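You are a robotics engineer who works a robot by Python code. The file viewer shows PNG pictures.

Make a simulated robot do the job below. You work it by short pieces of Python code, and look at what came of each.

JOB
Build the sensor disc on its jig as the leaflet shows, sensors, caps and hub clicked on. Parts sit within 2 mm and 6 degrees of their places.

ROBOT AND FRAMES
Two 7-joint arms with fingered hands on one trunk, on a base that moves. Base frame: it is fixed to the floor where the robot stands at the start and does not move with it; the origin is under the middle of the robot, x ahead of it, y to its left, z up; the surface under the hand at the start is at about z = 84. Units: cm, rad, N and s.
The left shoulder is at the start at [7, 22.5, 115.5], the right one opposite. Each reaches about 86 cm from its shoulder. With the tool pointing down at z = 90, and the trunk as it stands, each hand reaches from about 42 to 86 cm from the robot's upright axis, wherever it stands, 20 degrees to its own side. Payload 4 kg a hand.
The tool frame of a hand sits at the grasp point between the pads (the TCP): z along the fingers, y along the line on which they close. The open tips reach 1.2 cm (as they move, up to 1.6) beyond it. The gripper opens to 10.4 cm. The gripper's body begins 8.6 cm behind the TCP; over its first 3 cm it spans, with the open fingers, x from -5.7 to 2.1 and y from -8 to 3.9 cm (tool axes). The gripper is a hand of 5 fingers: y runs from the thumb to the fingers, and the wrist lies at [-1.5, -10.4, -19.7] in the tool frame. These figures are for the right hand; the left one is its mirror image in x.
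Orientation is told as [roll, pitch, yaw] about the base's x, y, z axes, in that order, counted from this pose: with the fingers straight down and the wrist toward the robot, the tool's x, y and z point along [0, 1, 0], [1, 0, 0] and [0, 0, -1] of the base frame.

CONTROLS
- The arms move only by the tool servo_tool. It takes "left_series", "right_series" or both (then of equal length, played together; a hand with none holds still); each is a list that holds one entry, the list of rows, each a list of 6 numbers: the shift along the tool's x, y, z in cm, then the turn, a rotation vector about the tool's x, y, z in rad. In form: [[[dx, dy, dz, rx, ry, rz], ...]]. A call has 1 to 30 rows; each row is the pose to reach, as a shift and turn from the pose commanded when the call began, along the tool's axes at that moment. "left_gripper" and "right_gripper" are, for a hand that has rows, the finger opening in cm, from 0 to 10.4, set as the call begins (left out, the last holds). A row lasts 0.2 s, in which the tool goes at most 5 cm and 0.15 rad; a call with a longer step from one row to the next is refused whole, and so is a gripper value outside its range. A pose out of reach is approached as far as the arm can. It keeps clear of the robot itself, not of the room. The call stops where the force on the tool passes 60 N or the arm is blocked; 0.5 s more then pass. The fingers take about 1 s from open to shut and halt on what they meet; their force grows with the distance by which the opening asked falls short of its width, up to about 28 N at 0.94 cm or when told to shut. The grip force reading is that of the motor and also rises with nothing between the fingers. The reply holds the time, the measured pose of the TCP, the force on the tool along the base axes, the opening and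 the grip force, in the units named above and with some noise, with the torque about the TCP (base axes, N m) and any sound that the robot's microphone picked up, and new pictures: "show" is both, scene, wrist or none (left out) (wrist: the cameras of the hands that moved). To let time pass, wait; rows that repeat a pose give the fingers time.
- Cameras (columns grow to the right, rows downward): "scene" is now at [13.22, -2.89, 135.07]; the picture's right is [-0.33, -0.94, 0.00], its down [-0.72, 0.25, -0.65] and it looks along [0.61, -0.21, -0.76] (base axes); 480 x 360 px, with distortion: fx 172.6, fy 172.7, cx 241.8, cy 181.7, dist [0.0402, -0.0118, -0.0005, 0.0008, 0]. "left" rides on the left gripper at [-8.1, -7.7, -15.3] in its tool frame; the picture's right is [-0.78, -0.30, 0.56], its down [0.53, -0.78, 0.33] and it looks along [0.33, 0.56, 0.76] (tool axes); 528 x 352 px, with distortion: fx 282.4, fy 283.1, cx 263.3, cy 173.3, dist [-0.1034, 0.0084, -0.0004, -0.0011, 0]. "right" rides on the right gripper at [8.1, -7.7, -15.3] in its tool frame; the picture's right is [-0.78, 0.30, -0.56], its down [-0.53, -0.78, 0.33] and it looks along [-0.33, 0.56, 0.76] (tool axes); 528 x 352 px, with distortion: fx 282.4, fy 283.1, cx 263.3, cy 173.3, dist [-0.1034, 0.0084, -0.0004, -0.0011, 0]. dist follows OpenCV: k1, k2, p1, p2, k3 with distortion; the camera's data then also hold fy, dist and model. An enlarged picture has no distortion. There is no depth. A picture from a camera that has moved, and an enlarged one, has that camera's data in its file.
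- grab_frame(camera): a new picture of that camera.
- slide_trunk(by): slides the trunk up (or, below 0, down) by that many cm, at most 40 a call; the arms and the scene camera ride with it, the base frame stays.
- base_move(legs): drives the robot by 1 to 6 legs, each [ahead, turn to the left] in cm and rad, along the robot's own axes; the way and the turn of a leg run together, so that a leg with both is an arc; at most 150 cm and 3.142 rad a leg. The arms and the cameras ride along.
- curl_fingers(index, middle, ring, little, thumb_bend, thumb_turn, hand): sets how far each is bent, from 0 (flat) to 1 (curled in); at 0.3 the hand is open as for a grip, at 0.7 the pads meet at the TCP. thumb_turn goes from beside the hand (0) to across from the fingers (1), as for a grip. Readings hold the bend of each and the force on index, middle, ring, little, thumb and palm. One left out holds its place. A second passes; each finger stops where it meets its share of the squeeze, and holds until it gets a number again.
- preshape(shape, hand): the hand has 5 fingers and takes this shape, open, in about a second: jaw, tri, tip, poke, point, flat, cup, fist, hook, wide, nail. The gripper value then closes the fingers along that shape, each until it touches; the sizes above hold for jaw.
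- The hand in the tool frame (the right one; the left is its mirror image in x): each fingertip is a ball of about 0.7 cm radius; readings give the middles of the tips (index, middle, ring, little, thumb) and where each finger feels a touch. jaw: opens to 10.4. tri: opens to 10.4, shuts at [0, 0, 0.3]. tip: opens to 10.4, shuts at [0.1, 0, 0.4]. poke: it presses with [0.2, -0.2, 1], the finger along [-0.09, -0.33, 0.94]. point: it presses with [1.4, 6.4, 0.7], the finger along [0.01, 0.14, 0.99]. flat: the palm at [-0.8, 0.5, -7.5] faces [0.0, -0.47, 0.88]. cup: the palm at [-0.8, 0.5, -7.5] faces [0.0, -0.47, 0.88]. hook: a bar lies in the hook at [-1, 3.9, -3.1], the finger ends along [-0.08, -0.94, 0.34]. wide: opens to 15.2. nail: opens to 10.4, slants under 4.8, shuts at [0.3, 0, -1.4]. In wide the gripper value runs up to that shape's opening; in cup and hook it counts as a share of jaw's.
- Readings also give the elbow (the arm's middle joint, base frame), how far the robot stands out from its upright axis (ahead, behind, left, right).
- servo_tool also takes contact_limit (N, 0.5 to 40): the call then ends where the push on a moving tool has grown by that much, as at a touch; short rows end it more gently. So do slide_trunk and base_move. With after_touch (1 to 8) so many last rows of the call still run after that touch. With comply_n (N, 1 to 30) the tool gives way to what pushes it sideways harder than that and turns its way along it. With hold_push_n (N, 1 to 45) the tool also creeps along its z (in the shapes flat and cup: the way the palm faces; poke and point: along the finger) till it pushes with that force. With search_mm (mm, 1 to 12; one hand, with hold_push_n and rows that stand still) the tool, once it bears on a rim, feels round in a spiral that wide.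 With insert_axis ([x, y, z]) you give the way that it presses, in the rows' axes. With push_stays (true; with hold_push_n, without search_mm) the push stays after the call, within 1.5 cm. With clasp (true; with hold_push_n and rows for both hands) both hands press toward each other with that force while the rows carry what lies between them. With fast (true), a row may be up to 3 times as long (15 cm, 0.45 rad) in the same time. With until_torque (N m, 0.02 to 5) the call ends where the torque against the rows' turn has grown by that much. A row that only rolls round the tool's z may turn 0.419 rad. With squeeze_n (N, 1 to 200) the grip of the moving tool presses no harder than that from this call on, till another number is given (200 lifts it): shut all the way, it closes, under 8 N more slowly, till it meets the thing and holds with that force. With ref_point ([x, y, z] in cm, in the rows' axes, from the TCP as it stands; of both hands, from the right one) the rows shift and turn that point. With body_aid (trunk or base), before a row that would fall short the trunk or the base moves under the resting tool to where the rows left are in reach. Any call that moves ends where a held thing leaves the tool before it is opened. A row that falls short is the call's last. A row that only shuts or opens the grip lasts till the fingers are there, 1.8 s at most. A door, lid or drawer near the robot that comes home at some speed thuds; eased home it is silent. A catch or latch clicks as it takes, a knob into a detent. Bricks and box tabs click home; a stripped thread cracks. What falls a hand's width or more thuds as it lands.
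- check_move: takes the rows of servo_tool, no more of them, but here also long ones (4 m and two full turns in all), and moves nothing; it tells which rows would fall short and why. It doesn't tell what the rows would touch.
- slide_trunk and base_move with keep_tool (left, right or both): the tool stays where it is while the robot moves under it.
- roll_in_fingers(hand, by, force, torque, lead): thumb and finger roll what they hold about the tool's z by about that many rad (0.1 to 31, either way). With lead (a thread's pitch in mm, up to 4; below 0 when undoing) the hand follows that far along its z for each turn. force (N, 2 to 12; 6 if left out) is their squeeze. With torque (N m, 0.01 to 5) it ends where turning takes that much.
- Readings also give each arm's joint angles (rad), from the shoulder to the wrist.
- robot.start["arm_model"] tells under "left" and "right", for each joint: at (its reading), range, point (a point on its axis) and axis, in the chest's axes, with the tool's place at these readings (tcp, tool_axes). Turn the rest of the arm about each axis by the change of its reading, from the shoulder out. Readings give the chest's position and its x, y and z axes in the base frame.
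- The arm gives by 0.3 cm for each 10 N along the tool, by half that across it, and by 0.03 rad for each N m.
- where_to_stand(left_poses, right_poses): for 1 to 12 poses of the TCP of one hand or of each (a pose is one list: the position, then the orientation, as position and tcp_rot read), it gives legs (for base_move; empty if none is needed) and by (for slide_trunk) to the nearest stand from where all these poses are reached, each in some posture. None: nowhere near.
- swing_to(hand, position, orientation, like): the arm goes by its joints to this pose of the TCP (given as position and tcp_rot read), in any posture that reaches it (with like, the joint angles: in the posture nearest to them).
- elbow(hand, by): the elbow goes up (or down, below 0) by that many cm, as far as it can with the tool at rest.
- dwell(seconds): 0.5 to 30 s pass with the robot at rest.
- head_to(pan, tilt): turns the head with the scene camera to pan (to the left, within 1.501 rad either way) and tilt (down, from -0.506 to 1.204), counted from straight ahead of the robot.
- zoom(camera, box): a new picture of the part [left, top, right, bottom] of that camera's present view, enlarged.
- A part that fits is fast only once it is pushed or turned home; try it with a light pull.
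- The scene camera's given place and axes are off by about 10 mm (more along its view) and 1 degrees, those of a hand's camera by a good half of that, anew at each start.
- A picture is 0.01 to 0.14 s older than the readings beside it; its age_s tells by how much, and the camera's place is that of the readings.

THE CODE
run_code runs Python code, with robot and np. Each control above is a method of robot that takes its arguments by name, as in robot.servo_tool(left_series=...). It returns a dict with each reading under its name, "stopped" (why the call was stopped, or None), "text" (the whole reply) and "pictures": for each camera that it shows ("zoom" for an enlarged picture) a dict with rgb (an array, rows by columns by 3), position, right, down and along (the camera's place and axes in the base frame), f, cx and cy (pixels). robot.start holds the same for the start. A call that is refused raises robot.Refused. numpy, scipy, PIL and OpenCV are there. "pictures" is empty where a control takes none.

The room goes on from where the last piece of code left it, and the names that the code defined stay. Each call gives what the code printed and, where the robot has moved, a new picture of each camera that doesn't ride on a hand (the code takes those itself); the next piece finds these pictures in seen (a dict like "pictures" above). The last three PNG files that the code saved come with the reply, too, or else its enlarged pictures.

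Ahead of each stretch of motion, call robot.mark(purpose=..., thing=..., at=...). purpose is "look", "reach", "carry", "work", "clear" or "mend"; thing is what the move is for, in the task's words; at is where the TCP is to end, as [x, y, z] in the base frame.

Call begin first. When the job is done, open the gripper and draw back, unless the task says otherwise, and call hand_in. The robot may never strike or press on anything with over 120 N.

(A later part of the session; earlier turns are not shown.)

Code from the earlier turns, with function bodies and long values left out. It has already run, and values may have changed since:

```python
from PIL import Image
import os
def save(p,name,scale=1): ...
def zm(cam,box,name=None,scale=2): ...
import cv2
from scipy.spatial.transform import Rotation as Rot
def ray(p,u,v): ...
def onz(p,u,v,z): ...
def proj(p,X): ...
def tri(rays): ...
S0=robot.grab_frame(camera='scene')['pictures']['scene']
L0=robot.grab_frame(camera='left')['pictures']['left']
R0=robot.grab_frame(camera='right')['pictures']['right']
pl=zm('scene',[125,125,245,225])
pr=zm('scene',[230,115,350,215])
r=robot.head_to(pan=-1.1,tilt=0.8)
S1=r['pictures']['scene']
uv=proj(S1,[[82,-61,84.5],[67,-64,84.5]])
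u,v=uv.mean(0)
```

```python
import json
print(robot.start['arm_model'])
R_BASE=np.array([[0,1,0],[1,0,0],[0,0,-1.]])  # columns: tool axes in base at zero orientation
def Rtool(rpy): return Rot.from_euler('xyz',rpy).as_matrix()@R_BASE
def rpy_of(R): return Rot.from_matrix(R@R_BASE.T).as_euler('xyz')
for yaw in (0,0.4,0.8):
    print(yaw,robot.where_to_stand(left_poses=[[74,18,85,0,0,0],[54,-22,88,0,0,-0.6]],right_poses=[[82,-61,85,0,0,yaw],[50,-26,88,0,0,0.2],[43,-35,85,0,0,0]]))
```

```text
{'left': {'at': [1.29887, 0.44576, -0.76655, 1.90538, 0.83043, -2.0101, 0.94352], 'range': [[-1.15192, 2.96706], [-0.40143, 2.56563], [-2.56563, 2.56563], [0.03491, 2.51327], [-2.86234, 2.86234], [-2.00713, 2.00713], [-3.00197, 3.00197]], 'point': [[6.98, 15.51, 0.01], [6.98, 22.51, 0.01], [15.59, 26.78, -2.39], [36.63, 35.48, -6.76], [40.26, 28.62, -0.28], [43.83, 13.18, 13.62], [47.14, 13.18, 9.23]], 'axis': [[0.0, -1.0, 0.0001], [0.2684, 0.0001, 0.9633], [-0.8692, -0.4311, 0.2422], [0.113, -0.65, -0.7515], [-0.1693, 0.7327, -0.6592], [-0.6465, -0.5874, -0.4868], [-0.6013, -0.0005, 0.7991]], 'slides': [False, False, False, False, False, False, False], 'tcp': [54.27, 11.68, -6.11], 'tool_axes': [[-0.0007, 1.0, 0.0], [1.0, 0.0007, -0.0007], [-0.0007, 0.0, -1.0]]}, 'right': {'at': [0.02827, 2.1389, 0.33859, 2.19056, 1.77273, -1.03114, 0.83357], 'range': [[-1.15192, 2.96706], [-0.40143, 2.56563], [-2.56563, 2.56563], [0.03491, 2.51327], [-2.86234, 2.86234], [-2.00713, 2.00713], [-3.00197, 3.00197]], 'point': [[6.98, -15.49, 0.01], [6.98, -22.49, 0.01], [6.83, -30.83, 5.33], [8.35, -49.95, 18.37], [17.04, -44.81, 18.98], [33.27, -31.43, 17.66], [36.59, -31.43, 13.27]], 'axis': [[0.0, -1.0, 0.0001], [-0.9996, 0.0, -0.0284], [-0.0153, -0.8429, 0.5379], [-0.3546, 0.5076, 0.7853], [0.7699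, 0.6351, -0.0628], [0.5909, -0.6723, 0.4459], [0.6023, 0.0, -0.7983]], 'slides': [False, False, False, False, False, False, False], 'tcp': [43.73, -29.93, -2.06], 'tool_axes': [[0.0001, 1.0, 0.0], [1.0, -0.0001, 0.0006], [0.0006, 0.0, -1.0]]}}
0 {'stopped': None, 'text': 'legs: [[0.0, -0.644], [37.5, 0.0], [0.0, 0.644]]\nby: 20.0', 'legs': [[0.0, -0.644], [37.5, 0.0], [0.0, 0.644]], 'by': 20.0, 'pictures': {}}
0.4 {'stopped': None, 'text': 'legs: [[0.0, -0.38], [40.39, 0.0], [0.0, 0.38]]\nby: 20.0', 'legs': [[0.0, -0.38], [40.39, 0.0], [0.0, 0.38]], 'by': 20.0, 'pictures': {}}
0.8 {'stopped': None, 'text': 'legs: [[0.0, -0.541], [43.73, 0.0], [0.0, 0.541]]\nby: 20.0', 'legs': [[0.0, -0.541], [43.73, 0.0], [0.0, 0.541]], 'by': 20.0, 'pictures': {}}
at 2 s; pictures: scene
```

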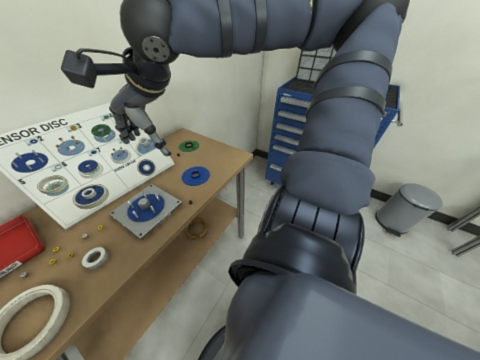

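```python
from scipy.optimize import least_squares
AM=robot.start['arm_model']
def fk(hand,q,pts=False):
    m=AM[hand]; R=np.eye(3); t=np.zeros(3); P=[]
    for i in range(7):
        a=np.array(m['axis'][i]);a=a/np.linalg.norm(a);p=np.array(m['point'][i])
        P.append(R@p+t)
        Ri=Rot.from_rotvec(a*(q[i]-m['at'][i])).as_matrix()
        t=R@(p-Ri@p)+t; R=R@Ri
    T=R@np.array(m['tcp'])+t; Rt=R@np.array(m['tool_axes']).T
    return (T,Rt,P) if pts else (T,Rt)
def ik(hand,pos,R,stand,q0=None,zc=115.5,w=0.05):
    x,y,h=stand; Rb=Rot.from_euler('z',h).as_matrix()
    p=Rb.T@(np.array(pos)-[x,y,zc]); Rr=Rb.T@R
    rg=np.array(AM[hand]['range']); mid=rg.mean(1); half=(rg[:,1]-rg[:,0])/2
    if q0 is None: q0=[0.6,1.0,0,1.6,1.0,-1.2,0.8]
    def f(q):
        T,Rt=fk(hand,q)
        return np.r_[T-p,20*Rot.from_matrix(Rt@Rr.T).as_rotvec(),w*((q-mid)/half)**3]
    s=least_squares(f,np.clip(q0,rg[:,0]+.01,rg[:,1]-.01),bounds=(rg[:,0],rg[:,1]),max_nfev=60)
    e=np.linalg.norm(s.fun[:6]); marg=np.minimum(s.x-rg[:,0],rg[:,1]-s.x)
    return s.x,e,marg
tests=[('left',[74,18,85],0.2),('left',[58,19,85],0),('left',[50,-25,88],-0.7),('left',[59,-27,88],-0.7),('left',[56,-8,86],-0.3),
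('right',[82,-61,85],0),('right',[82,-61,85],0.4),('right',[67,-64,85],0),('right',[50,-26,88],0),('right',[50,-26,88],0.6),('right',[50,-26,98],0.3),('right',[43,-35,85],0.2),('right',[64,-2,85],0.6)]
import time
for stand in [(8,-24,-0.1),(10,-28,-0.1)]:
    print(stand)
    for h,p,yaw in tests:
        q,e,m=ik(h,p,Rtool([0,0,yaw]),stand); print(h,p,yaw,'err %.2f'%e,q,'marg %.2f j%d'%(m.min(),m.argmin()+1))
```

```text
(8, -24, -0.1)
left [74, 18, 85] 0.2 err 0.00 [ 0.64  0.94 -0.45  1.41  0.76 -1.15  0.45] marg 0.85 j6
left [58, 19, 85] 0 err 0.00 [ 0.22  1.69 -0.66  1.94  1.03 -0.57  0.77] marg 0.57 j4
left [50, -25, 88] -0.7 err 0.00 [ 0.91  0.6  -1.17  2.27  0.65 -1.46  0.83] marg 0.24 j4
left [59, -27, 88] -0.7 err 0.00 [ 0.94  0.49 -1.07  1.94  0.73 -1.36  0.61] marg 0.57 j4
left [56, -8, 86] -0.3 err 0.00 [ 0.52  0.95 -0.71  2.26  0.64 -1.36  0.78] marg 0.25 j4
right [82, -61, 85] 0 err 0.00 [ 1.17  0.4  -0.82  0.67  0.88 -0.96  0.02] marg 0.63 j4
right [82, -61, 85] 0.4 err 0.07 [ 1.35  0.25 -0.67  0.13  1.18 -0.97 -0.84] marg 0.10 j4
right [67, -64, 85] 0 err 0.00 [ 0.7   0.81 -0.57  1.54  0.82 -1.18  0.28] marg 0.83 j6
right [50, -26, 88] 0 err 0.00 [ 1.23  0.31 -1.54  2.15  0.61 -1.74  1.62] marg 0.27 j6
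right [50, -26, 88] 0.6 err 0.00 [ 1.01  0.47 -1.28  2.17  0.68 -1.42  0.83] marg 0.35 j4
right [50, -26, 98] 0.3 err 0.00 [ 1.62  0.41 -1.54  2.21  1.   -1.48  1.42] marg 0.30 j4
right [43, -35, 85] 0.2 err 0.00 [ 0.63  0.65 -1.15  2.48  0.32 -1.7   1.08] marg 0.03 j4
right [64, -2, 85] 0.6 err 0.00 [ 1.26 -0.34 -1.51  0.95  0.84 -1.01  0.71] marg 0.06 j2
(10, -28, -0.1)
left [74, 18, 85] 0.2 err 0.00 [ 0.54  1.02 -0.36  1.41  0.83 -1.11  0.38] marg 0.89 j6
left [58, 19, 85] 0 err 0.00 [ 0.09  1.85 -0.7   1.9   1.13 -0.34  0.74] marg 0.61 j4
left [50, -25, 88] -0.7 err 0.00 [ 0.76  0.71 -1.04  2.39  0.65 -1.48  0.76] marg 0.12 j4
left [59, -27, 88] -0.7 err 0.00 [ 0.89  0.62 -1.04  2.07  0.75 -1.36  0.61] marg 0.44 j4
left [56, -8, 86] -0.3 err 0.00 [ 0.36  1.11 -0.58  2.33  0.7  -1.26  0.76] marg 0.19 j4
right [82, -61, 85] 0 err 0.00 [ 1.06  0.42 -0.77  0.93  0.74 -1.07  0.19] marg 0.83 j2
right [82, -61, 85] 0.4 err 0.00 [ 1.13  0.41 -0.75  0.73  1.1  -1.05 -0.44] marg 0.69 j4
right [67, -64, 85] 0 err 0.00 [ 0.67  0.82 -0.6   1.69  0.76 -1.22  0.42] marg 0.78 j6
right [50, -26, 88] 0 err 0.00 [ 1.51  0.14 -1.79  2.11  0.79 -1.62  1.92] marg 0.38 j6
right [50, -26, 88] 0.6 err 0.00 [ 1.18  0.37 -1.48  2.16  0.67 -1.4   1.05] marg 0.35 j4
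right [50, -26, 98] 0.3 err 0.00 [ 1.76  0.26 -1.65  2.19  1.05 -1.43  1.6 ] marg 0.33 j4
right [43, -35, 85] 0.2 err 0.00 [ 0.76  0.52 -1.35  2.48  0.28 -1.8   1.25] marg 0.04 j4
right [64, -2, 85] 0.6 err 0.99 [ 1.28 -0.4  -1.57  0.94  0.83 -0.98  0.81] marg 0.00 j2
at 2 s; pictures: none, as the robot has not moved
```

```python
robot.mark(purpose='reach',thing='stand in front of the jig, in reach of all parts',at=[45.6,-61.2,113.3])
r=robot.base_move(legs=[[0,-1.39],[27.5,0],[0,1.29]])
print(r['text'])
r=robot.head_to(pan=0.0,tilt=0.85)
S2=r['pictures']['scene']
for i in range(3):
    p=robot.grab_frame(camera='right')['pictures']['right']; print(p['position'].tolist(),p['along'].tolist())
R1=p; L1=robot.grab_frame(camera='left')['pictures']['left']
save(R1,'a.png',2); save(L1,'b.png',2)
def zat(cam,base,X,w,name=None,scale=2):
    u,v=proj(base,X)[0]; H,W=base['rgb'].shape[:2]; h=w*H/W
    u=np.clip(u,w/2,W-w/2); v=np.clip(v,h/2,H-h/2)
    return zm(cam,[int(round(u-w/2)),int(round(v-h/2)),int(round(u+w/2)),int(round(v+h/2))],name,scale)
p2=zat('scene',S2,[72,-57,84.5],80,'c.png')
```

```text
time: 10.1
left_position: [60.25, -21.3, 109.41]
left_tcp_rot: [-0.001, 0.001, -0.107]
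left_force: [0.0, 0.8, 0.3]
left_wrist_torque: [0.04, 0.0, 0.01]
left_opening: 10.35
left_grasp_force: 0.1
left_shape: jaw
left_bend: [0.3, 0.3, 0.3, 0.3, 0.3, 0.97]
left_finger forces: [0.1, 0.0, 0.1, 0.0, 0.1, 0.0]
left_fingertips: [[-0.63, 5.76, 0.23], [1.1, 5.89, 0.5], [2.79, 5.98, 0.03], [4.34, 5.68, -1.87], [-0.02, -5.94, 0.23]]
left_joint angles: [1.299, 0.445, -0.766, 1.906, 0.831, -2.011, 0.942]
left_elbow: [45.63, 4.4, 108.59]
right_position: [45.41, -61.49, 113.42]
right_tcp_rot: [0.002, 0.0, -0.108]
right_force: [0.6, -0.6, -0.3]
right_wrist_torque: [0.03, 0.01, 0.0]
right_opening: 10.35
right_grasp_force: 0.0
right_shape: jaw
right_bend: [0.3, 0.3, 0.3, 0.3, 0.3, 0.97]
right_finger forces: [0.0, 0.1, 0.0, 0.0, 0.0, 0.1]
right_fingertips: [[0.63, 5.82, 0.27], [-0.99, 5.87, 0.37], [-2.75, 5.9, 0.0], [-4.31, 5.59, -1.91], [-0.05, -5.91, 0.07]]
right_joint angles: [0.028, 2.138, 0.337, 2.19, 1.772, -1.031, 0.833]
right_elbow: [7.88, -77.46, 133.76]
trunk travel left (down, up): [-65.0, 29.0]
robot x, y, heading: [5.42, -27.16, -0.108]
stands out: [61.9, 27.0, 43.0, 58.2]
chest position: [5.01, -27.0, 115.48]
chest axes: [[0.9941, -0.1081, 0.0], [0.1081, 0.9941, 0.0005], [0.0, -0.0005, 1.0]]
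head pan, tilt: [-1.1, 0.799]
[38.6, -52.73, 128.7] [0.516, -0.3926, -0.7613]
[38.6, -52.73, 128.7] [0.516, -0.3926, -0.7613]
[38.6, -52.73, 128.7] [0.516, -0.3926, -0.7613]
at 12 s; pictures: scene, a.png, b.png, c.png
```

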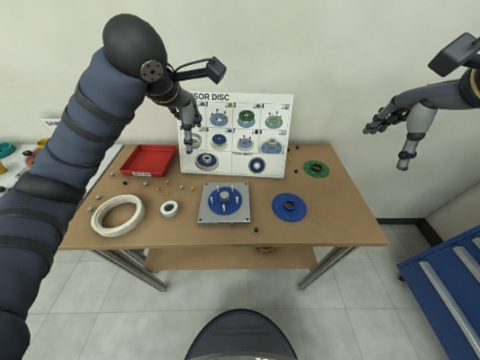

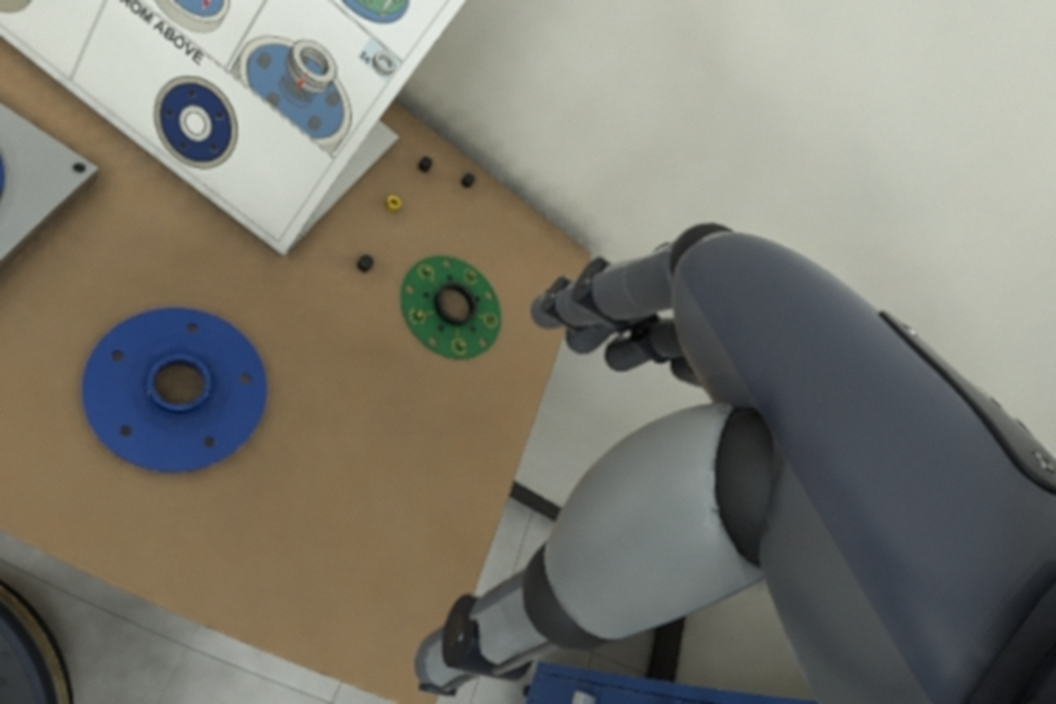

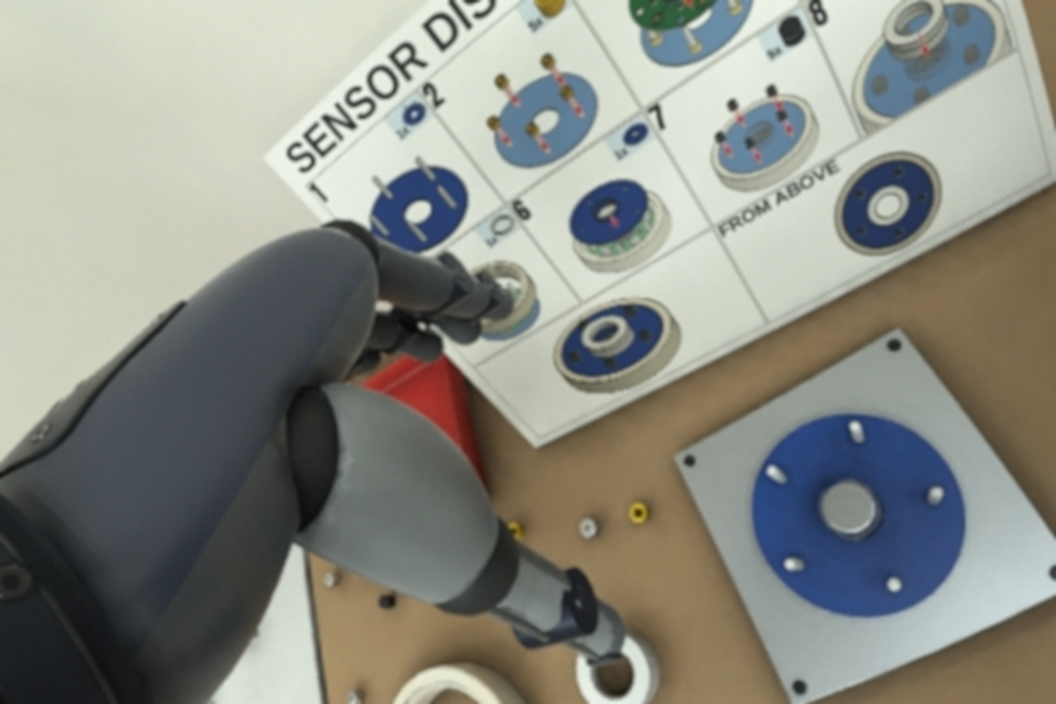

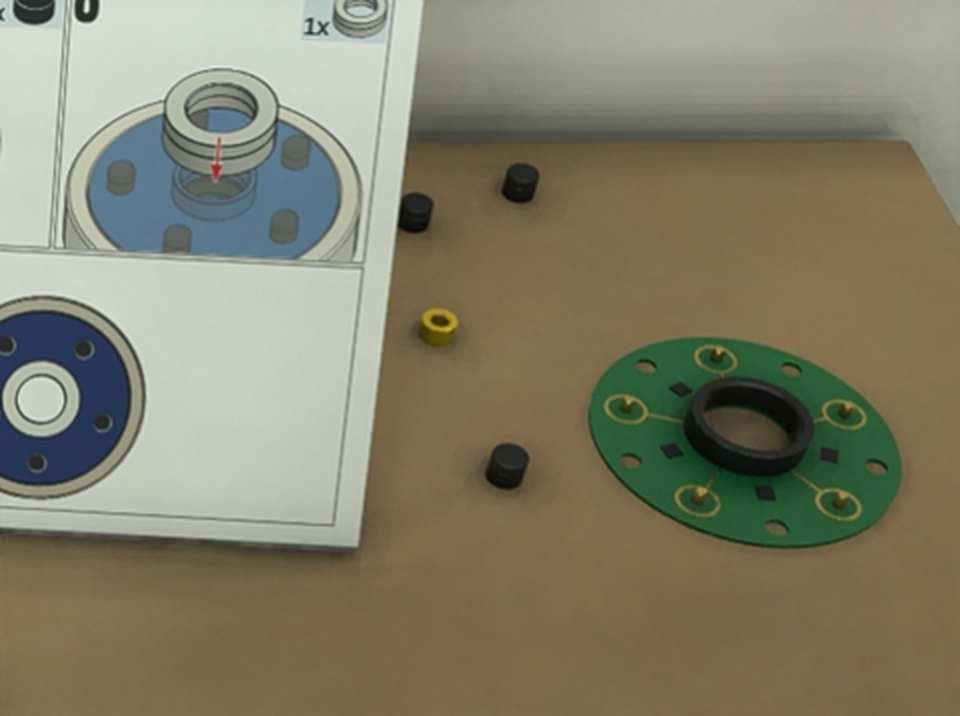

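```python
t=time.time()
zL=zm('left',[330,155,528,352],'a.png')
print(time.time()-t, zL['rgb'].shape, zL['f'])
zS=zm('scene',[192,176,256,230],'b.png'); print(zS['rgb'].shape,zS['f'])
zS4=zm('scene',[255,95,300,135],'c.png')
print(os.listdir('.')[:60])
```

```text
1.1330373287200928 (354, 528, 3) 427.6
(358, 480, 3) 1148.7
['now.json', '.link', 'r.png', 'leaflet.png', '.new', 'a.png', '.mark', 'c.png', '.shown', 'd.png', 'l.png', 'printed.txt', 'left.png', 'pics', 'b.png', 'right.png']
at 12 s; pictures: a.png, b.png, c.png
```

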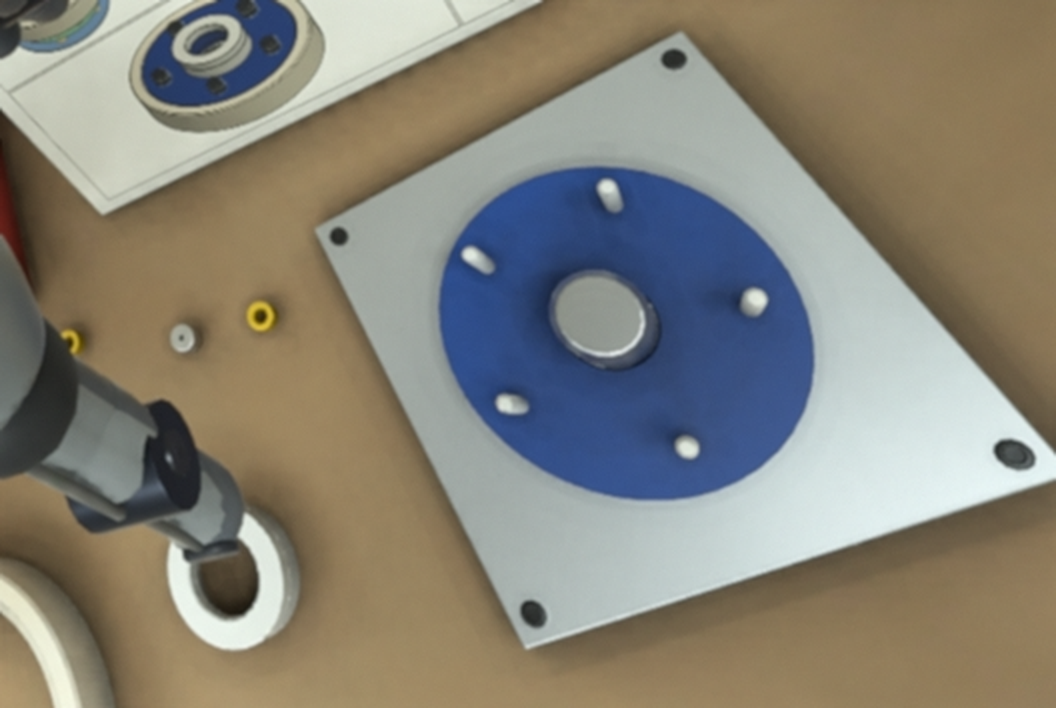

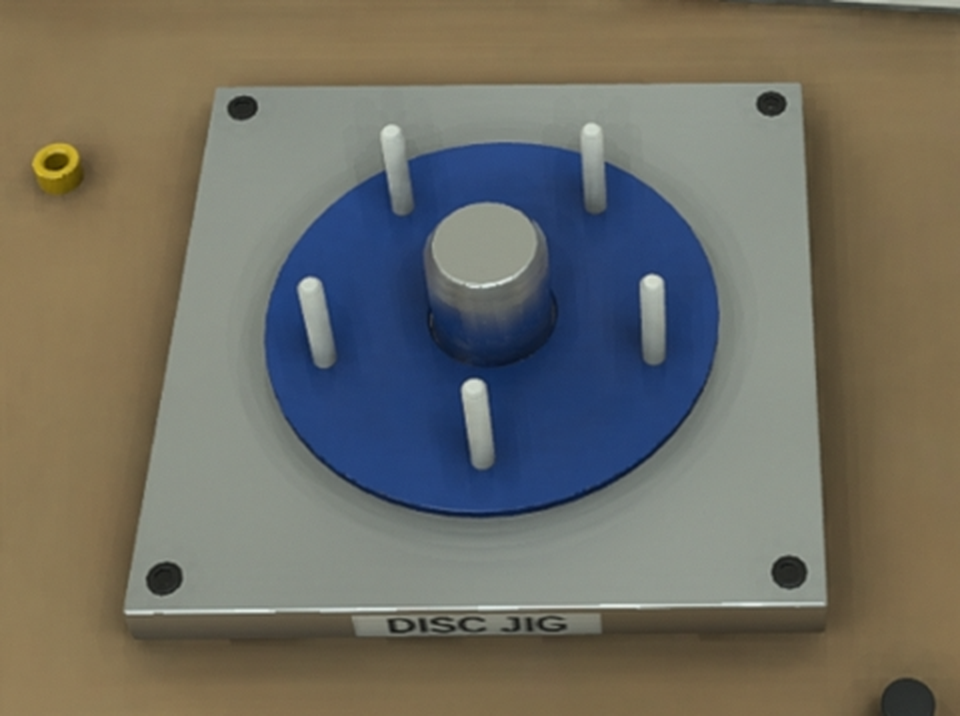

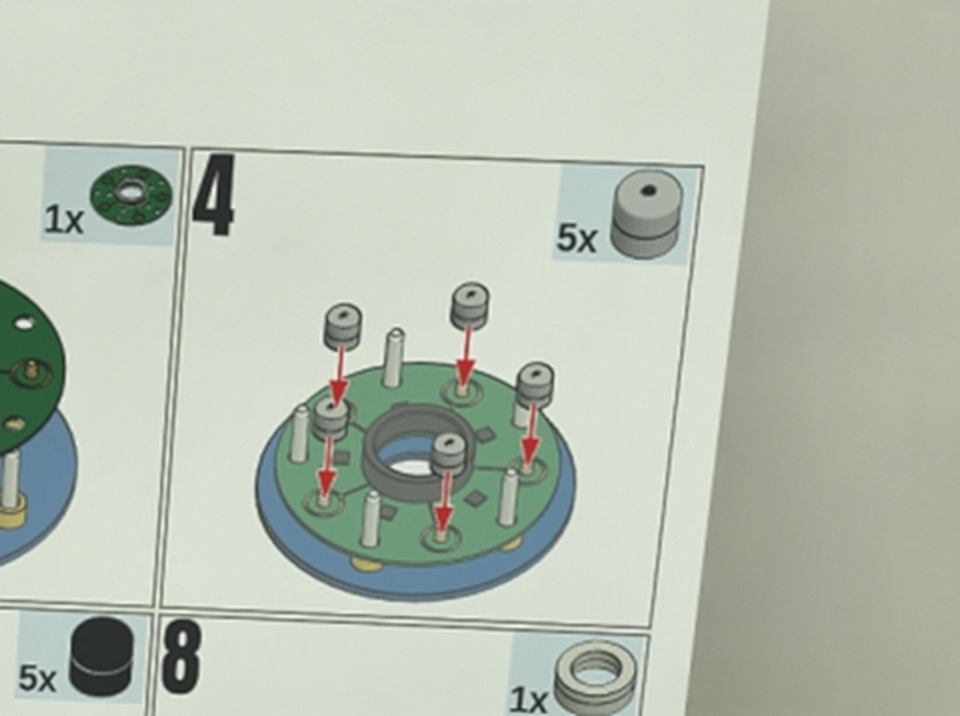

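```python
CAL={c:np.zeros(6) for c in ('scene','left','right')}
def camR(p):
    M=np.stack([p['right'],p['down'],p['along']],1).astype(float)
    U,_,Vt=np.linalg.svd(M); return U@Vt
def corr(p,cam,cal=None,extra=None):
    c=(cal or CAL)[cam]; R=camR(p); t=np.array(p['position'],float)+R@c[:3]; R=R@Rot.from_rotvec(c[3:]).as_matrix()
    if extra is not None:
        R=Rot.from_rotvec(extra[3:]).as_matrix()@R; t=t+extra[:3]
    q=dict(p); q.update(position=t,right=R[:,0],down=R[:,1],along=R[:,2]); return q
VIEW={}  # name -> (cam, pose dict)
OBS=[]   # (view, point, x, y (normalised), sigma rad)
def addview(name,cam,p): VIEW[name]=(cam,{k:p[k] for k in ('position','right','down','along')})
def addobs(view,pt,p,u,v,sig):
    o,d=ray(p,u,v); c=np.linalg.solve(np.stack([p['right'],p['down'],p['along']],1),d)
    OBS[:]=[ob for ob in OBS if not(ob[0]==view and ob[1]==pt)]
    OBS.append((view,pt,c[0]/c[2],c[1]/c[2],sig))
def add2x(view,p,d,sig=0.7):
    for k,(U,V) in d.items(): addobs(view,k,p,U/2-.25,V/2-.25,sig/p['f'])
for n,c,p in [('S0','scene',S0),('S1','scene',S1),('S2','scene',S2),('L0','left',L0),('L1','left',L1),('R0','right',R0),('R1','right',R1)]: addview(n,c,p)
add2x('L1',zL,dict(A=(338,236),B=(673,59),C=(1014,454),D=(533,613),P1=(468,253),P2=(607,187),P3=(754,299),P4=(685,446),P5=(504,402),post=(596,314),y4=(259,314),s5=(181,338),lfL=(104,214)))
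add2x('S2',zS,dict(A=(242,107),B=(771,103),C=(789,571),D=(164,578),P1=(391,130),P2=(591,128),P3=(652,280),P4=(474,384),P5=(309,283),post=(484,243),y4=(56,161),c2=(908,700)),1.5)
add2x('S2',p2,dict(y5=(439,320),c3=(509,457),c5=(416,205),c4=(521,174),lfR=(358,546),pcb=(750,413)),1.5)
add2x('R1',R1,dict(B=(79,167),y5=(395,201),c3=(367,262),c5=(427,162),c4=(469,179),lfR=(286,254),pcb=(456,304)))
add2x('R0',R0,dict(A=(333,250),B=(470,360),C=(382,506),D=(209,385),post=(367,358),y1=(193,118),y2=(144,121),y3=(159,162),y4=(270,223),s4=(112,61),s5=(235,184),lfL=(278,124),lfR=(595,425),c2=(387,563)))
add2x('L0',L0,dict(y1=(843,219),y2=(836,268),y3=(900,268),y4=(1017,177),s4=(749,279),s5=(952,198),s1=(566,314),s2=(609,430),s3=(628,490),lfL=(863,140)))
for k,(u,v) in dict(s1=(93,153),s2=(85,228),s3=(79,266),s4=(226,163),s5=(354,153),y1=(295,149),y2=(278,171),y3=(311,180),y4=(390,153),lfL=(327,114),A=(432,134),D=(466,234)).items(): addobs('S0',k,pl,u,v,1/pl['f'])
for k,(u,v) in dict(A=(59,169),B=(183,149),C=(233,243),D=(94,269),post=(144,183),c2=(269,264),c3=(310,91),lfR=(283,118)).items(): addobs('S0',k,pr,u,v,1/pr['f'])
PT={}; EXTRA={}; OLD=('S0','S1','L0','R0')
PRI={}  # point -> (xyz prior, sigma xyz)
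def ba(verbose=True,spos=0.04,srot=0.0012,extra_res=None):
    from scipy.sparse import lil_matrix
    pts=sorted({o[1] for o in OBS}); views=sorted({o[0] for o in OBS}); cams=list(CAL)
    for k in pts:
        if k not in PT:
            ob=[o for o in OBS if o[1]==k][0]; q=corr(VIEW[ob[0]][1],VIEW[ob[0]][0]); d=ob[2]*q['right']+ob[3]*q['down']+q['along']; PT[k]=q['position']+d*(85.5-q['position'][2])/d[2]
    nv,npt=len(views),len(pts)
    x0=np.r_[np.concatenate([CAL[c] for c in cams]),np.zeros(3),np.concatenate([EXTRA.get(v,np.zeros(6)) for v in views]),np.concatenate([PT[k] for k in pts])]
    vi=np.array([views.index(o[0]) for o in OBS]); pi=np.array([pts.index(o[1]) for o in OBS]); xy=np.array([o[2:4] for o in OBS]); sg=np.array([o[4] for o in OBS])
    VR=np.array([camR(VIEW[v][1]) for v in views]); VT=np.array([VIEW[v][1]['position'] for v in views],float); ci=np.array([cams.index(VIEW[v][0]) for v in views]); old=np.array([v in OLD for v in views])
    cs=np.array([[1,1,1.5,.017,.017,.017] if c=='scene' else [.5,.5,.7,.009,.009,.009] for c in cams])
    def f(x,raw=False):
        cal=x[:18].reshape(3,6); od=x[18:21]; ex=x[21:21+6*nv].reshape(nv,6); X=x[21+6*nv:].reshape(npt,3)
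        t=VT+np.einsum('vij,vj->vi',VR,cal[ci,:3])+ex[:,:3]; R=Rot.from_rotvec(ex[:,3:]).as_matrix()@VR@Rot.from_rotvec(cal[ci,3:]).as_matrix()
        Ro=Rot.from_euler('z',od[2]).as_matrix(); t[old]=t[old]@Ro.T+[od[0],od[1],0]; R[old]=Ro@R[old]
        c=np.einsum('nji,nj->ni',R[vi],X[pi]-t[vi]); e=(c[:,:2]/c[:,2:]-xy)/sg[:,None]
        if raw: return e
        out=[e.ravel(),(cal/cs).ravel(),od/[.5,.5,.01],(ex/([spos]*3+[srot]*3)).ravel()]
        for k,(m,s) in PRI.items():
            if k in pts: out.append((X[pts.index(k)]-m)/s)
        if extra_res: out.append(extra_res(dict(zip(pts,X)),dict(zip(cams,cal))))
        return np.concatenate(out)
    s=least_squares(f,x0,loss='soft_l1',f_scale=2.0,x_scale='jac'); x=s.x
    for i,c in enumerate(cams): CAL[c]=x[6*i:6*i+6].copy()
    for i,v in enumerate(views): EXTRA[v]=x[21+6*i:27+6*i].copy()
    for i,k in enumerate(pts): PT[k]=x[21+6*nv+3*i:24+6*nv+3*i].copy()
    sd=np.sqrt(np.diag(np.linalg.pinv(s.jac.T@s.jac))); e=f(x,True)
    if verbose:
        for i,c in enumerate(cams): print(c,CAL[c][:3],np.degrees(CAL[c][3:]),'sd',sd[6*i:6*i+3],np.degrees(sd[6*i+3:6*i+6]))
        print('old',x[18:21],'rms',np.sqrt((e**2).mean()))
        print('worst',[(OBS[i][0],OBS[i][1],e[i].round(1).tolist()) for i in np.argsort(-np.abs(e).max(1))[:5]])
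    return {k:sd[21+6*nv+3*i:24+6*nv+3*i] for i,k in enumerate(pts)}
sd=ba()
for k in PT: print(k,PT[k],sd[k])
```

```text
scene [ 0.4  -0.5   0.17] [0.98 0.5  0.59] sd [0.39 0.52 0.46] [0.42 0.35 0.31]
left [-0.12  0.3  -0.13] [-0.5   0.09  0.22] sd [0.37 0.37 0.51] [0.4  0.35 0.3 ]
right [ 0.26 -0.08  0.74] [ 0.07 -0.13  0.2 ] sd [0.39 0.35 0.49] [0.37 0.34 0.31]
old [-0.06 -0.35  0.  ] rms 0.32820458748294645
worst [('R1', 'pcb', [-0.1, -1.2]), ('S0', 'lfR', [-1.1, -0.4]), ('R0', 'post', [0.8, -0.1]), ('L1', 'B', [0.3, -0.8]), ('S0', 'lfL', [0.8, 0.2])]
A [ 64.07 -20.92  86.31] [0.6  0.4  0.76]
B [ 62.44 -35.94  86.19] [0.58 0.36 0.76]
C [ 47.41 -34.28  86.11] [0.44 0.33 0.76]
D [ 49.06 -19.29  86.21] [0.45 0.38 0.75]
P1 [ 59.66 -25.37  89.71] [0.54 0.37 0.73]
P2 [ 58.97 -30.62  89.82] [0.53 0.35 0.73]
P3 [ 53.85 -31.64  89.75] [0.48 0.34 0.73]
P4 [ 51.32 -27.13  89.71] [0.46 0.34 0.72]
P5 [ 54.84 -23.25  89.73] [0.49 0.36 0.72]
c2 [ 43.94 -36.59  85.65] [0.43 0.34 0.79]
c3 [ 67.69 -57.64  85.67] [0.7  0.49 0.83]
c4 [ 83.02 -63.37  85.82] [1.12 0.65 1.02]
c5 [ 81.85 -58.72  85.67] [1.03 0.57 0.96]
lfL [ 72.63 -10.5   85.37] [0.7  0.49 0.78]
lfR [ 64.74 -51.53  85.12] [0.64 0.44 0.8 ]
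pcb [ 68.12 -66.38  86.21] [0.82 0.62 0.95]
post [ 55.77 -27.56  89.4 ] [0.5  0.35 0.72]
s1 [74.52 16.15 85.92] [0.94 0.78 0.98]
s2 [63.04 16.77 86.06] [0.69 0.74 0.85]
s3 [58.21 17.25 86.06] [0.62 0.73 0.82]
s4 [67.61  2.1  86.  ] [0.67 0.59 0.79]
s5 [ 64.38 -11.63  85.98] [0.6  0.46 0.76]
y1 [67.61 -5.54 85.78] [0.66 0.52 0.78]
y2 [64.75 -3.11 85.69] [0.63 0.53 0.78]
y3 [62.29 -6.26 85.67] [0.59 0.5  0.77]
y4 [ 63.32 -15.61  85.62] [0.59 0.43 0.76]
y5 [ 75.38 -57.61  85.41] [0.88 0.53 0.92]
at 12 s; pictures: none, as the robot has not moved
```

```python
from PIL import ImageDraw
LAST={}
def base_pic(cam):
    p=robot.grab_frame(camera=cam)['pictures'][cam]; LAST[cam]=p; return p
def zoom_on(cam,X,w=None,base=None,span=None):
    """enlarged picture round world point X (corrected pose used for aiming); returns raw picture"""
    b=base or LAST[cam]; q=corr(b,cam); H,W=b['rgb'].shape[:2]
    u,v=proj(q,X)[0]
    if w is None:
        w=W/6
        if span: w=max(w,span*b['f']/np.dot(np.array(X)-q['position'],q['along'])*W/H)
    w=min(w,W); h=w*H/W
    u=np.clip(u,w/2,W-w/2); v=np.clip(v,h/2,H-h/2)
    p=zm(cam,[max(0,int(round(u-w/2))),max(0,int(round(v-h/2))),min(W,int(round(u+w/2))),min(H,int(round(v+h/2)))]); p['cam']=cam
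    return p
def rect(q,X,half,n=400):
    """top-down picture at height X[2]: up = +x, left = +y"""
    s=(np.arange(n)-(n-1)/2)*2*half/n
    gy,gx=np.meshgrid(X[1]-s,X[0]-s)
    uv=proj(q,np.stack([gx.ravel(),gy.ravel(),np.full(n*n,X[2])],1)).astype(np.float32)
    return cv2.remap(q['rgb'],uv[:,0].reshape(n,n),uv[:,1].reshape(n,n),cv2.INTER_CUBIC)
def grid(im,half,step=0.5):
    im=Image.fromarray(im); d=ImageDraw.Draw(im); n=im.width
    for k in range(-int(half/step),int(half/step)+1):
        c=(n-1)/2+k*step*n/2/half
        L=10 if k%2==0 else 5
        d.line([(c,0),(c,L)],fill='red'); d.line([(0,c),(L,c)],fill='red')
    c=(n-1)/2; d.line([(c-4,c),(c+4,c)],fill='red'); d.line([(c,c-4),(c,c+4)],fill='red')
    return np.array(im)
def sheet(ims,name,cols=3):
    h=max(i.shape[0] for i in ims); w=max(i.shape[1] for i in ims); rows=(len(ims)+cols-1)//cols
    S=np.zeros((rows*h,cols*w,3),np.uint8)
    for k,i in enumerate(ims): S[k//cols*h:k//cols*h+i.shape[0],k%cols*w:k%cols*w+i.shape[1]]=i
    Image.fromarray(S).save(name)
for c in CAL: base_pic(c)
ims=[]
for cam,k,half in [('left','y4',2),('scene','y4',2),('left','s5',2),('scene','s5',2),('scene','c2',2),('scene','P4',4)]:
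    p=zoom_on(cam,PT[k]); ims.append(grid(rect(corr(p,cam),PT[k],half),half))
sheet(ims,'a.png')
ims=[]
for cam,X,half in [('right',PT['pcb']-[0,0,1],7),('right',[51,-49.3,85.2],8),('left',[55.7,-27.6,86.4],8),('scene',[56,6.5,88],10)]:
    p=zoom_on(cam,X,span=2*half); ims.append(grid(rect(corr(p,cam),np.array(X),half,600),half))
sheet(ims,'b.png',2)
```

```text
at 12 s; pictures: a.png, b.png
```

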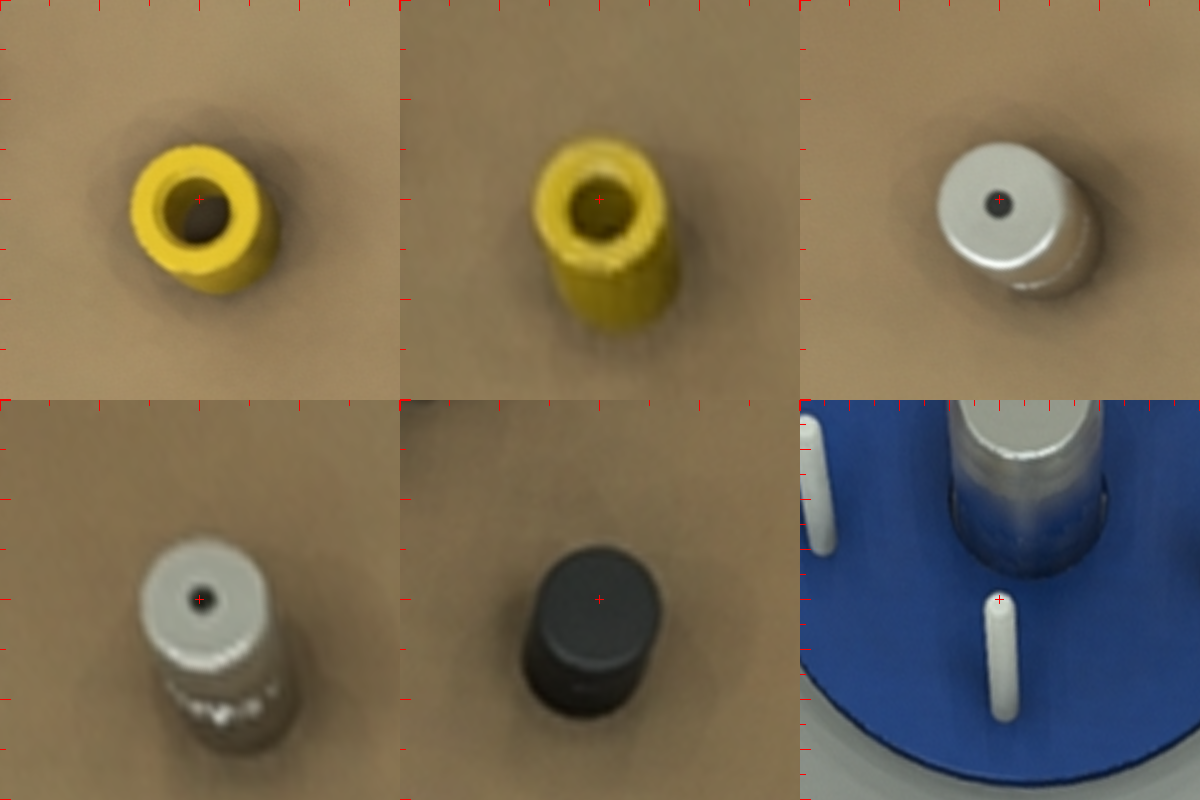

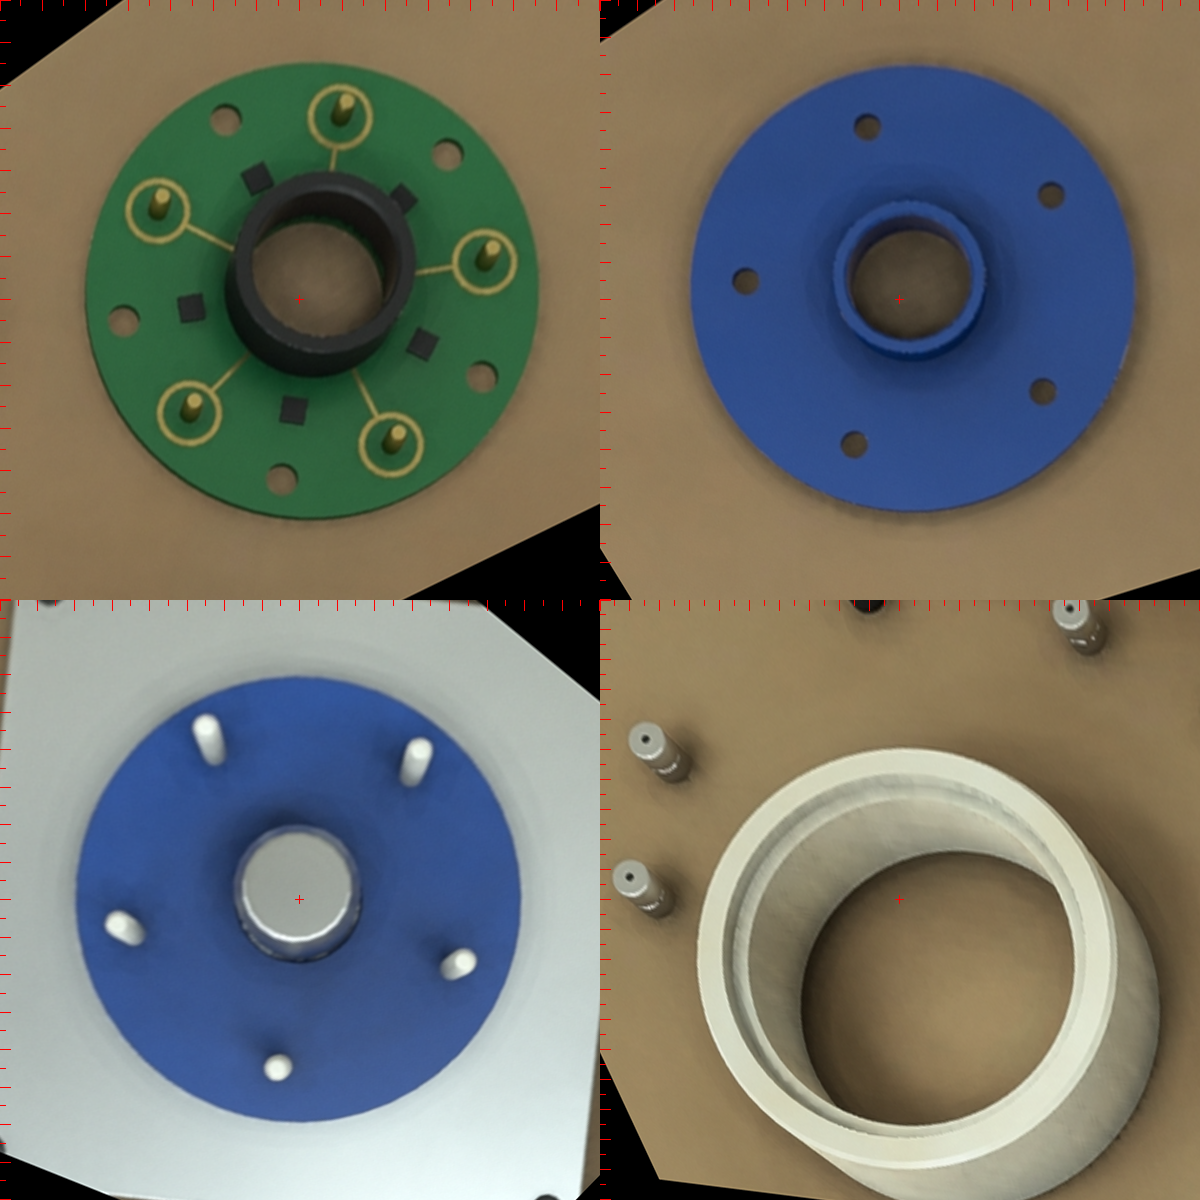

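```python
robot.mark(purpose='reach',thing='spacer 1',at=[63.3,-15.6,85])
r=robot.preshape(shape='nail',hand='left'); print(r['text'])
ST=r
save(base_pic('left'),'a.png',2)
base_pic('scene'); save(zoom_on('scene',[58,-21,114],w=100),'b.png',2)
```

```text
time: 12.7
left_position: [60.26, -21.29, 109.39]
left_tcp_rot: [-0.001, 0.003, -0.107]
left_force: [0.7, -0.5, 0.4]
left_wrist_torque: [0.0, -0.01, -0.02]
left_opening: 9.79
left_grasp_force: 0.1
left_shape: nail
left_bend: [0.31, 0.9, 0.92, 0.92, 0.33, 0.97]
left_finger forces: [0.0, 0.0, 0.0, 0.1, 0.0, 0.1]
left_fingertips: [[0.02, 5.77, 0.23], [0.97, -0.41, -4.17], [2.54, -0.67, -5.06], [3.59, -0.87, -5.55], [-0.02, -5.94, 0.23]]
left_joint angles: [1.299, 0.445, -0.766, 1.906, 0.829, -2.011, 0.944]
left_elbow: [45.63, 4.4, 108.59]
right_position: [45.4, -61.47, 113.43]
right_tcp_rot: [0.002, 0.0, -0.11]
right_force: [-0.7, 0.5, -0.1]
right_wrist_torque: [0.02, 0.02, -0.01]
right_opening: 10.35
right_grasp_force: 0.0
right_shape: jaw
right_bend: [0.3, 0.3, 0.3, 0.3, 0.3, 0.97]
right_finger forces: [0.1, 0.0, 0.1, 0.1, 0.0, 0.1]
right_fingertips: [[0.63, 5.82, 0.27], [-0.99, 5.87, 0.37], [-2.75, 5.9, 0.0], [-4.31, 5.59, -1.91], [-0.05, -5.91, 0.07]]
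right_joint angles: [0.028, 2.138, 0.337, 2.19, 1.772, -1.031, 0.833]
right_elbow: [7.88, -77.46, 133.76]
trunk travel left (down, up): [-65.0, 29.0]
robot x, y, heading: [5.42, -27.16, -0.11]
stands out: [61.0, 27.0, 43.1, 58.1]
chest position: [5.02, -26.96, 115.48]
chest axes: [[0.994, -0.1089, -0.0001], [0.1089, 0.994, 0.0001], [0.0001, -0.0001, 1.0]]
head pan, tilt: [-0.002, 0.852]
at 15 s; pictures: scene, a.png, b.png
```

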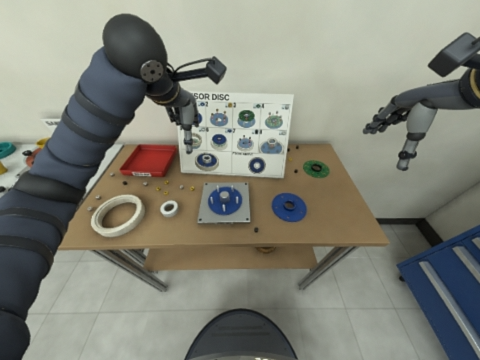

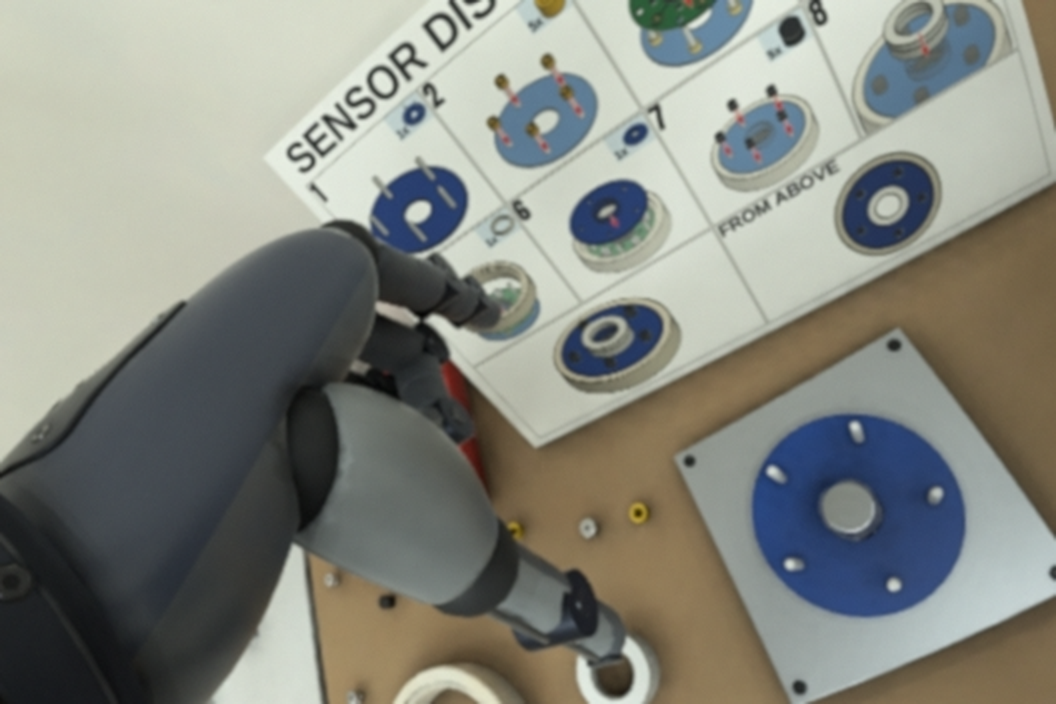

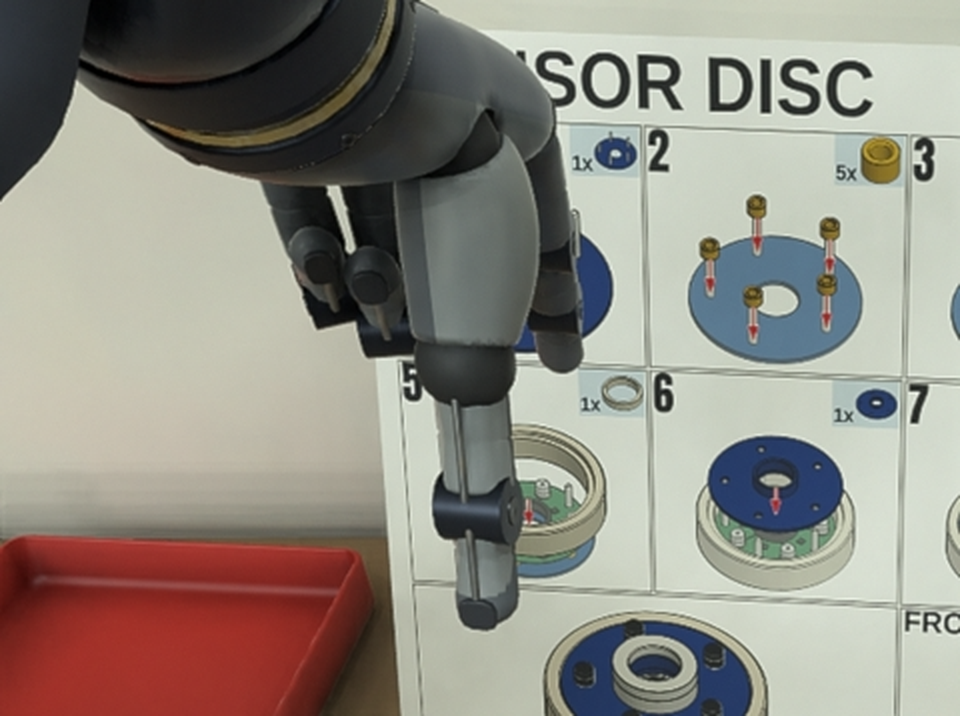

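```python
from scipy.spatial.transform import Slerp
from scipy.interpolate import PchipInterpolator
def pose(hand,st=None):
    st=st or ST; return np.array(st[hand+'_position'],float),Rtool(st[hand+'_tcp_rot'])
def rows_to(hand,wps,step=3.5,astep=0.11,n=None):
    """wps: list of (pos, rpy or R). Smooth path from the present pose through them."""
    p0,R0_=pose(hand)
    P=[p0]+[np.array(w[0],float) for w in wps]
    Rs=[R0_]+[(Rtool(w[1]) if np.ndim(w[1])==1 else w[1]) for w in wps]
    RV=[Rot.from_matrix(R0_.T@R).as_rotvec() for R in Rs]
    d=[max(np.linalg.norm(P[i+1]-P[i])/step,np.linalg.norm(RV[i+1]-RV[i])/astep,1e-3) for i in range(len(wps))]
    s=np.r_[0,np.cumsum(d)]; Y=np.hstack([np.array(P),np.array(RV)])
    f=PchipInterpolator(s,Y) if len(wps)>1 else (lambda t: Y[0]+np.outer(t/s[-1],Y[1]-Y[0]))
    N=n or max(1,int(np.ceil(s[-1]*1.25)))
    while True:
        t=np.arange(1,N+1)/N; t=0.5*t+0.5*(1-np.cos(np.pi*t))/2
        Z=f(t*s[-1]); rows=np.hstack([(Z[:,:3]-p0)@R0_,Z[:,3:]])
        dd=np.diff(np.vstack([np.zeros(6),rows]),axis=0)
        if np.linalg.norm(dd[:,:3],axis=1).max()<4.9 and np.linalg.norm(dd[:,3:],axis=1).max()<0.145: return rows
        N+=1
def brief(r,hand):
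    g=lambda k:r.get(hand+'_'+k)
    print('t',r['time'],hand,g('position'),g('tcp_rot'),'F',g('force'),'T',g('wrist_torque'),'open',g('opening'),'grip',g('grasp_force'),'ff',g('finger forces'),'stopped',r['stopped'])
    known=('time:','left_','right_','trunk travel','robot x','stands out','chest ','head pan')
    ex=[l for l in r['text'].split('\n') if not l.startswith(known) or 'touch' in l or 'mean' in l]
    if ex: print('   ',' | '.join(ex))
def servo(hand,rows,grip=None,quiet=False,**kw):
    global ST
    a={hand+'_series':[np.round(np.array(rows,float),5).tolist()]}
    if grip is not None: a[hand+'_gripper']=grip
    ST=robot.servo_tool(**a,**kw)
    if not quiet: brief(ST,hand)
    return ST
def go(hand,wps,grip=None,hold=0,step=3.5,n=None,**kw):
    rows=rows_to(hand,wps,step=step,n=n)
    if hold: rows=np.vstack([rows]+[rows[-1]]*hold)
    return servo(hand,rows,grip,**kw)
def chk(hand,wps):
    return robot.check_move(**{hand+'_series':[np.round(rows_to(hand,wps),5).tolist()]})['text']
wp=[([63.2,-15.6,90.5],[0,0,-0.35])]
print(chk('left',wp))
r=go('left',wp,grip=2.4)
print(r['left_fingertips'],r['left_joint angles'],r['left_elbow'])
save(base_pic('left'),'a.png',2)
p=zoom_on('left',[63.2,-15.6,88],w=170); save(p,'b.png',2)
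base_pic('scene'); save(zoom_on('scene',[63,-15.6,90],w=80),'c.png',2)
```

```text
every row is in reach
left fingertips at the last pose, as now bent (base frame): [[68.7, -17.6, 90.3], [63.3, -14.6, 95.2], [63.4, -12.9, 96.0], [63.8, -11.8, 96.6], [57.7, -13.5, 90.3]]
t 19.4 left [63.32, -15.67, 90.55] [0.001, 0.003, -0.348] F [0.0, -0.3, 0.3] T [-0.01, -0.02, 0.01] open 2.32 grip 0.1 ff [0.0, 0.0, 0.0, 0.0, 0.0, 0.0] stopped None
    left joints allow a turn about the tool's z of: [3.316, -2.443]
[[-0.35, 1.71, -1.46], [0.89, -0.42, -4.61], [2.54, -0.7, -5.56], [3.64, -0.75, -6.21], [-0.27, -1.9, -1.51]] [0.932, 0.771, -0.908, 1.913, 0.794, -1.368, 0.672] [37.42, 14.21, 101.62]
at 19 s; pictures: scene, a.png, b.png, c.png
```

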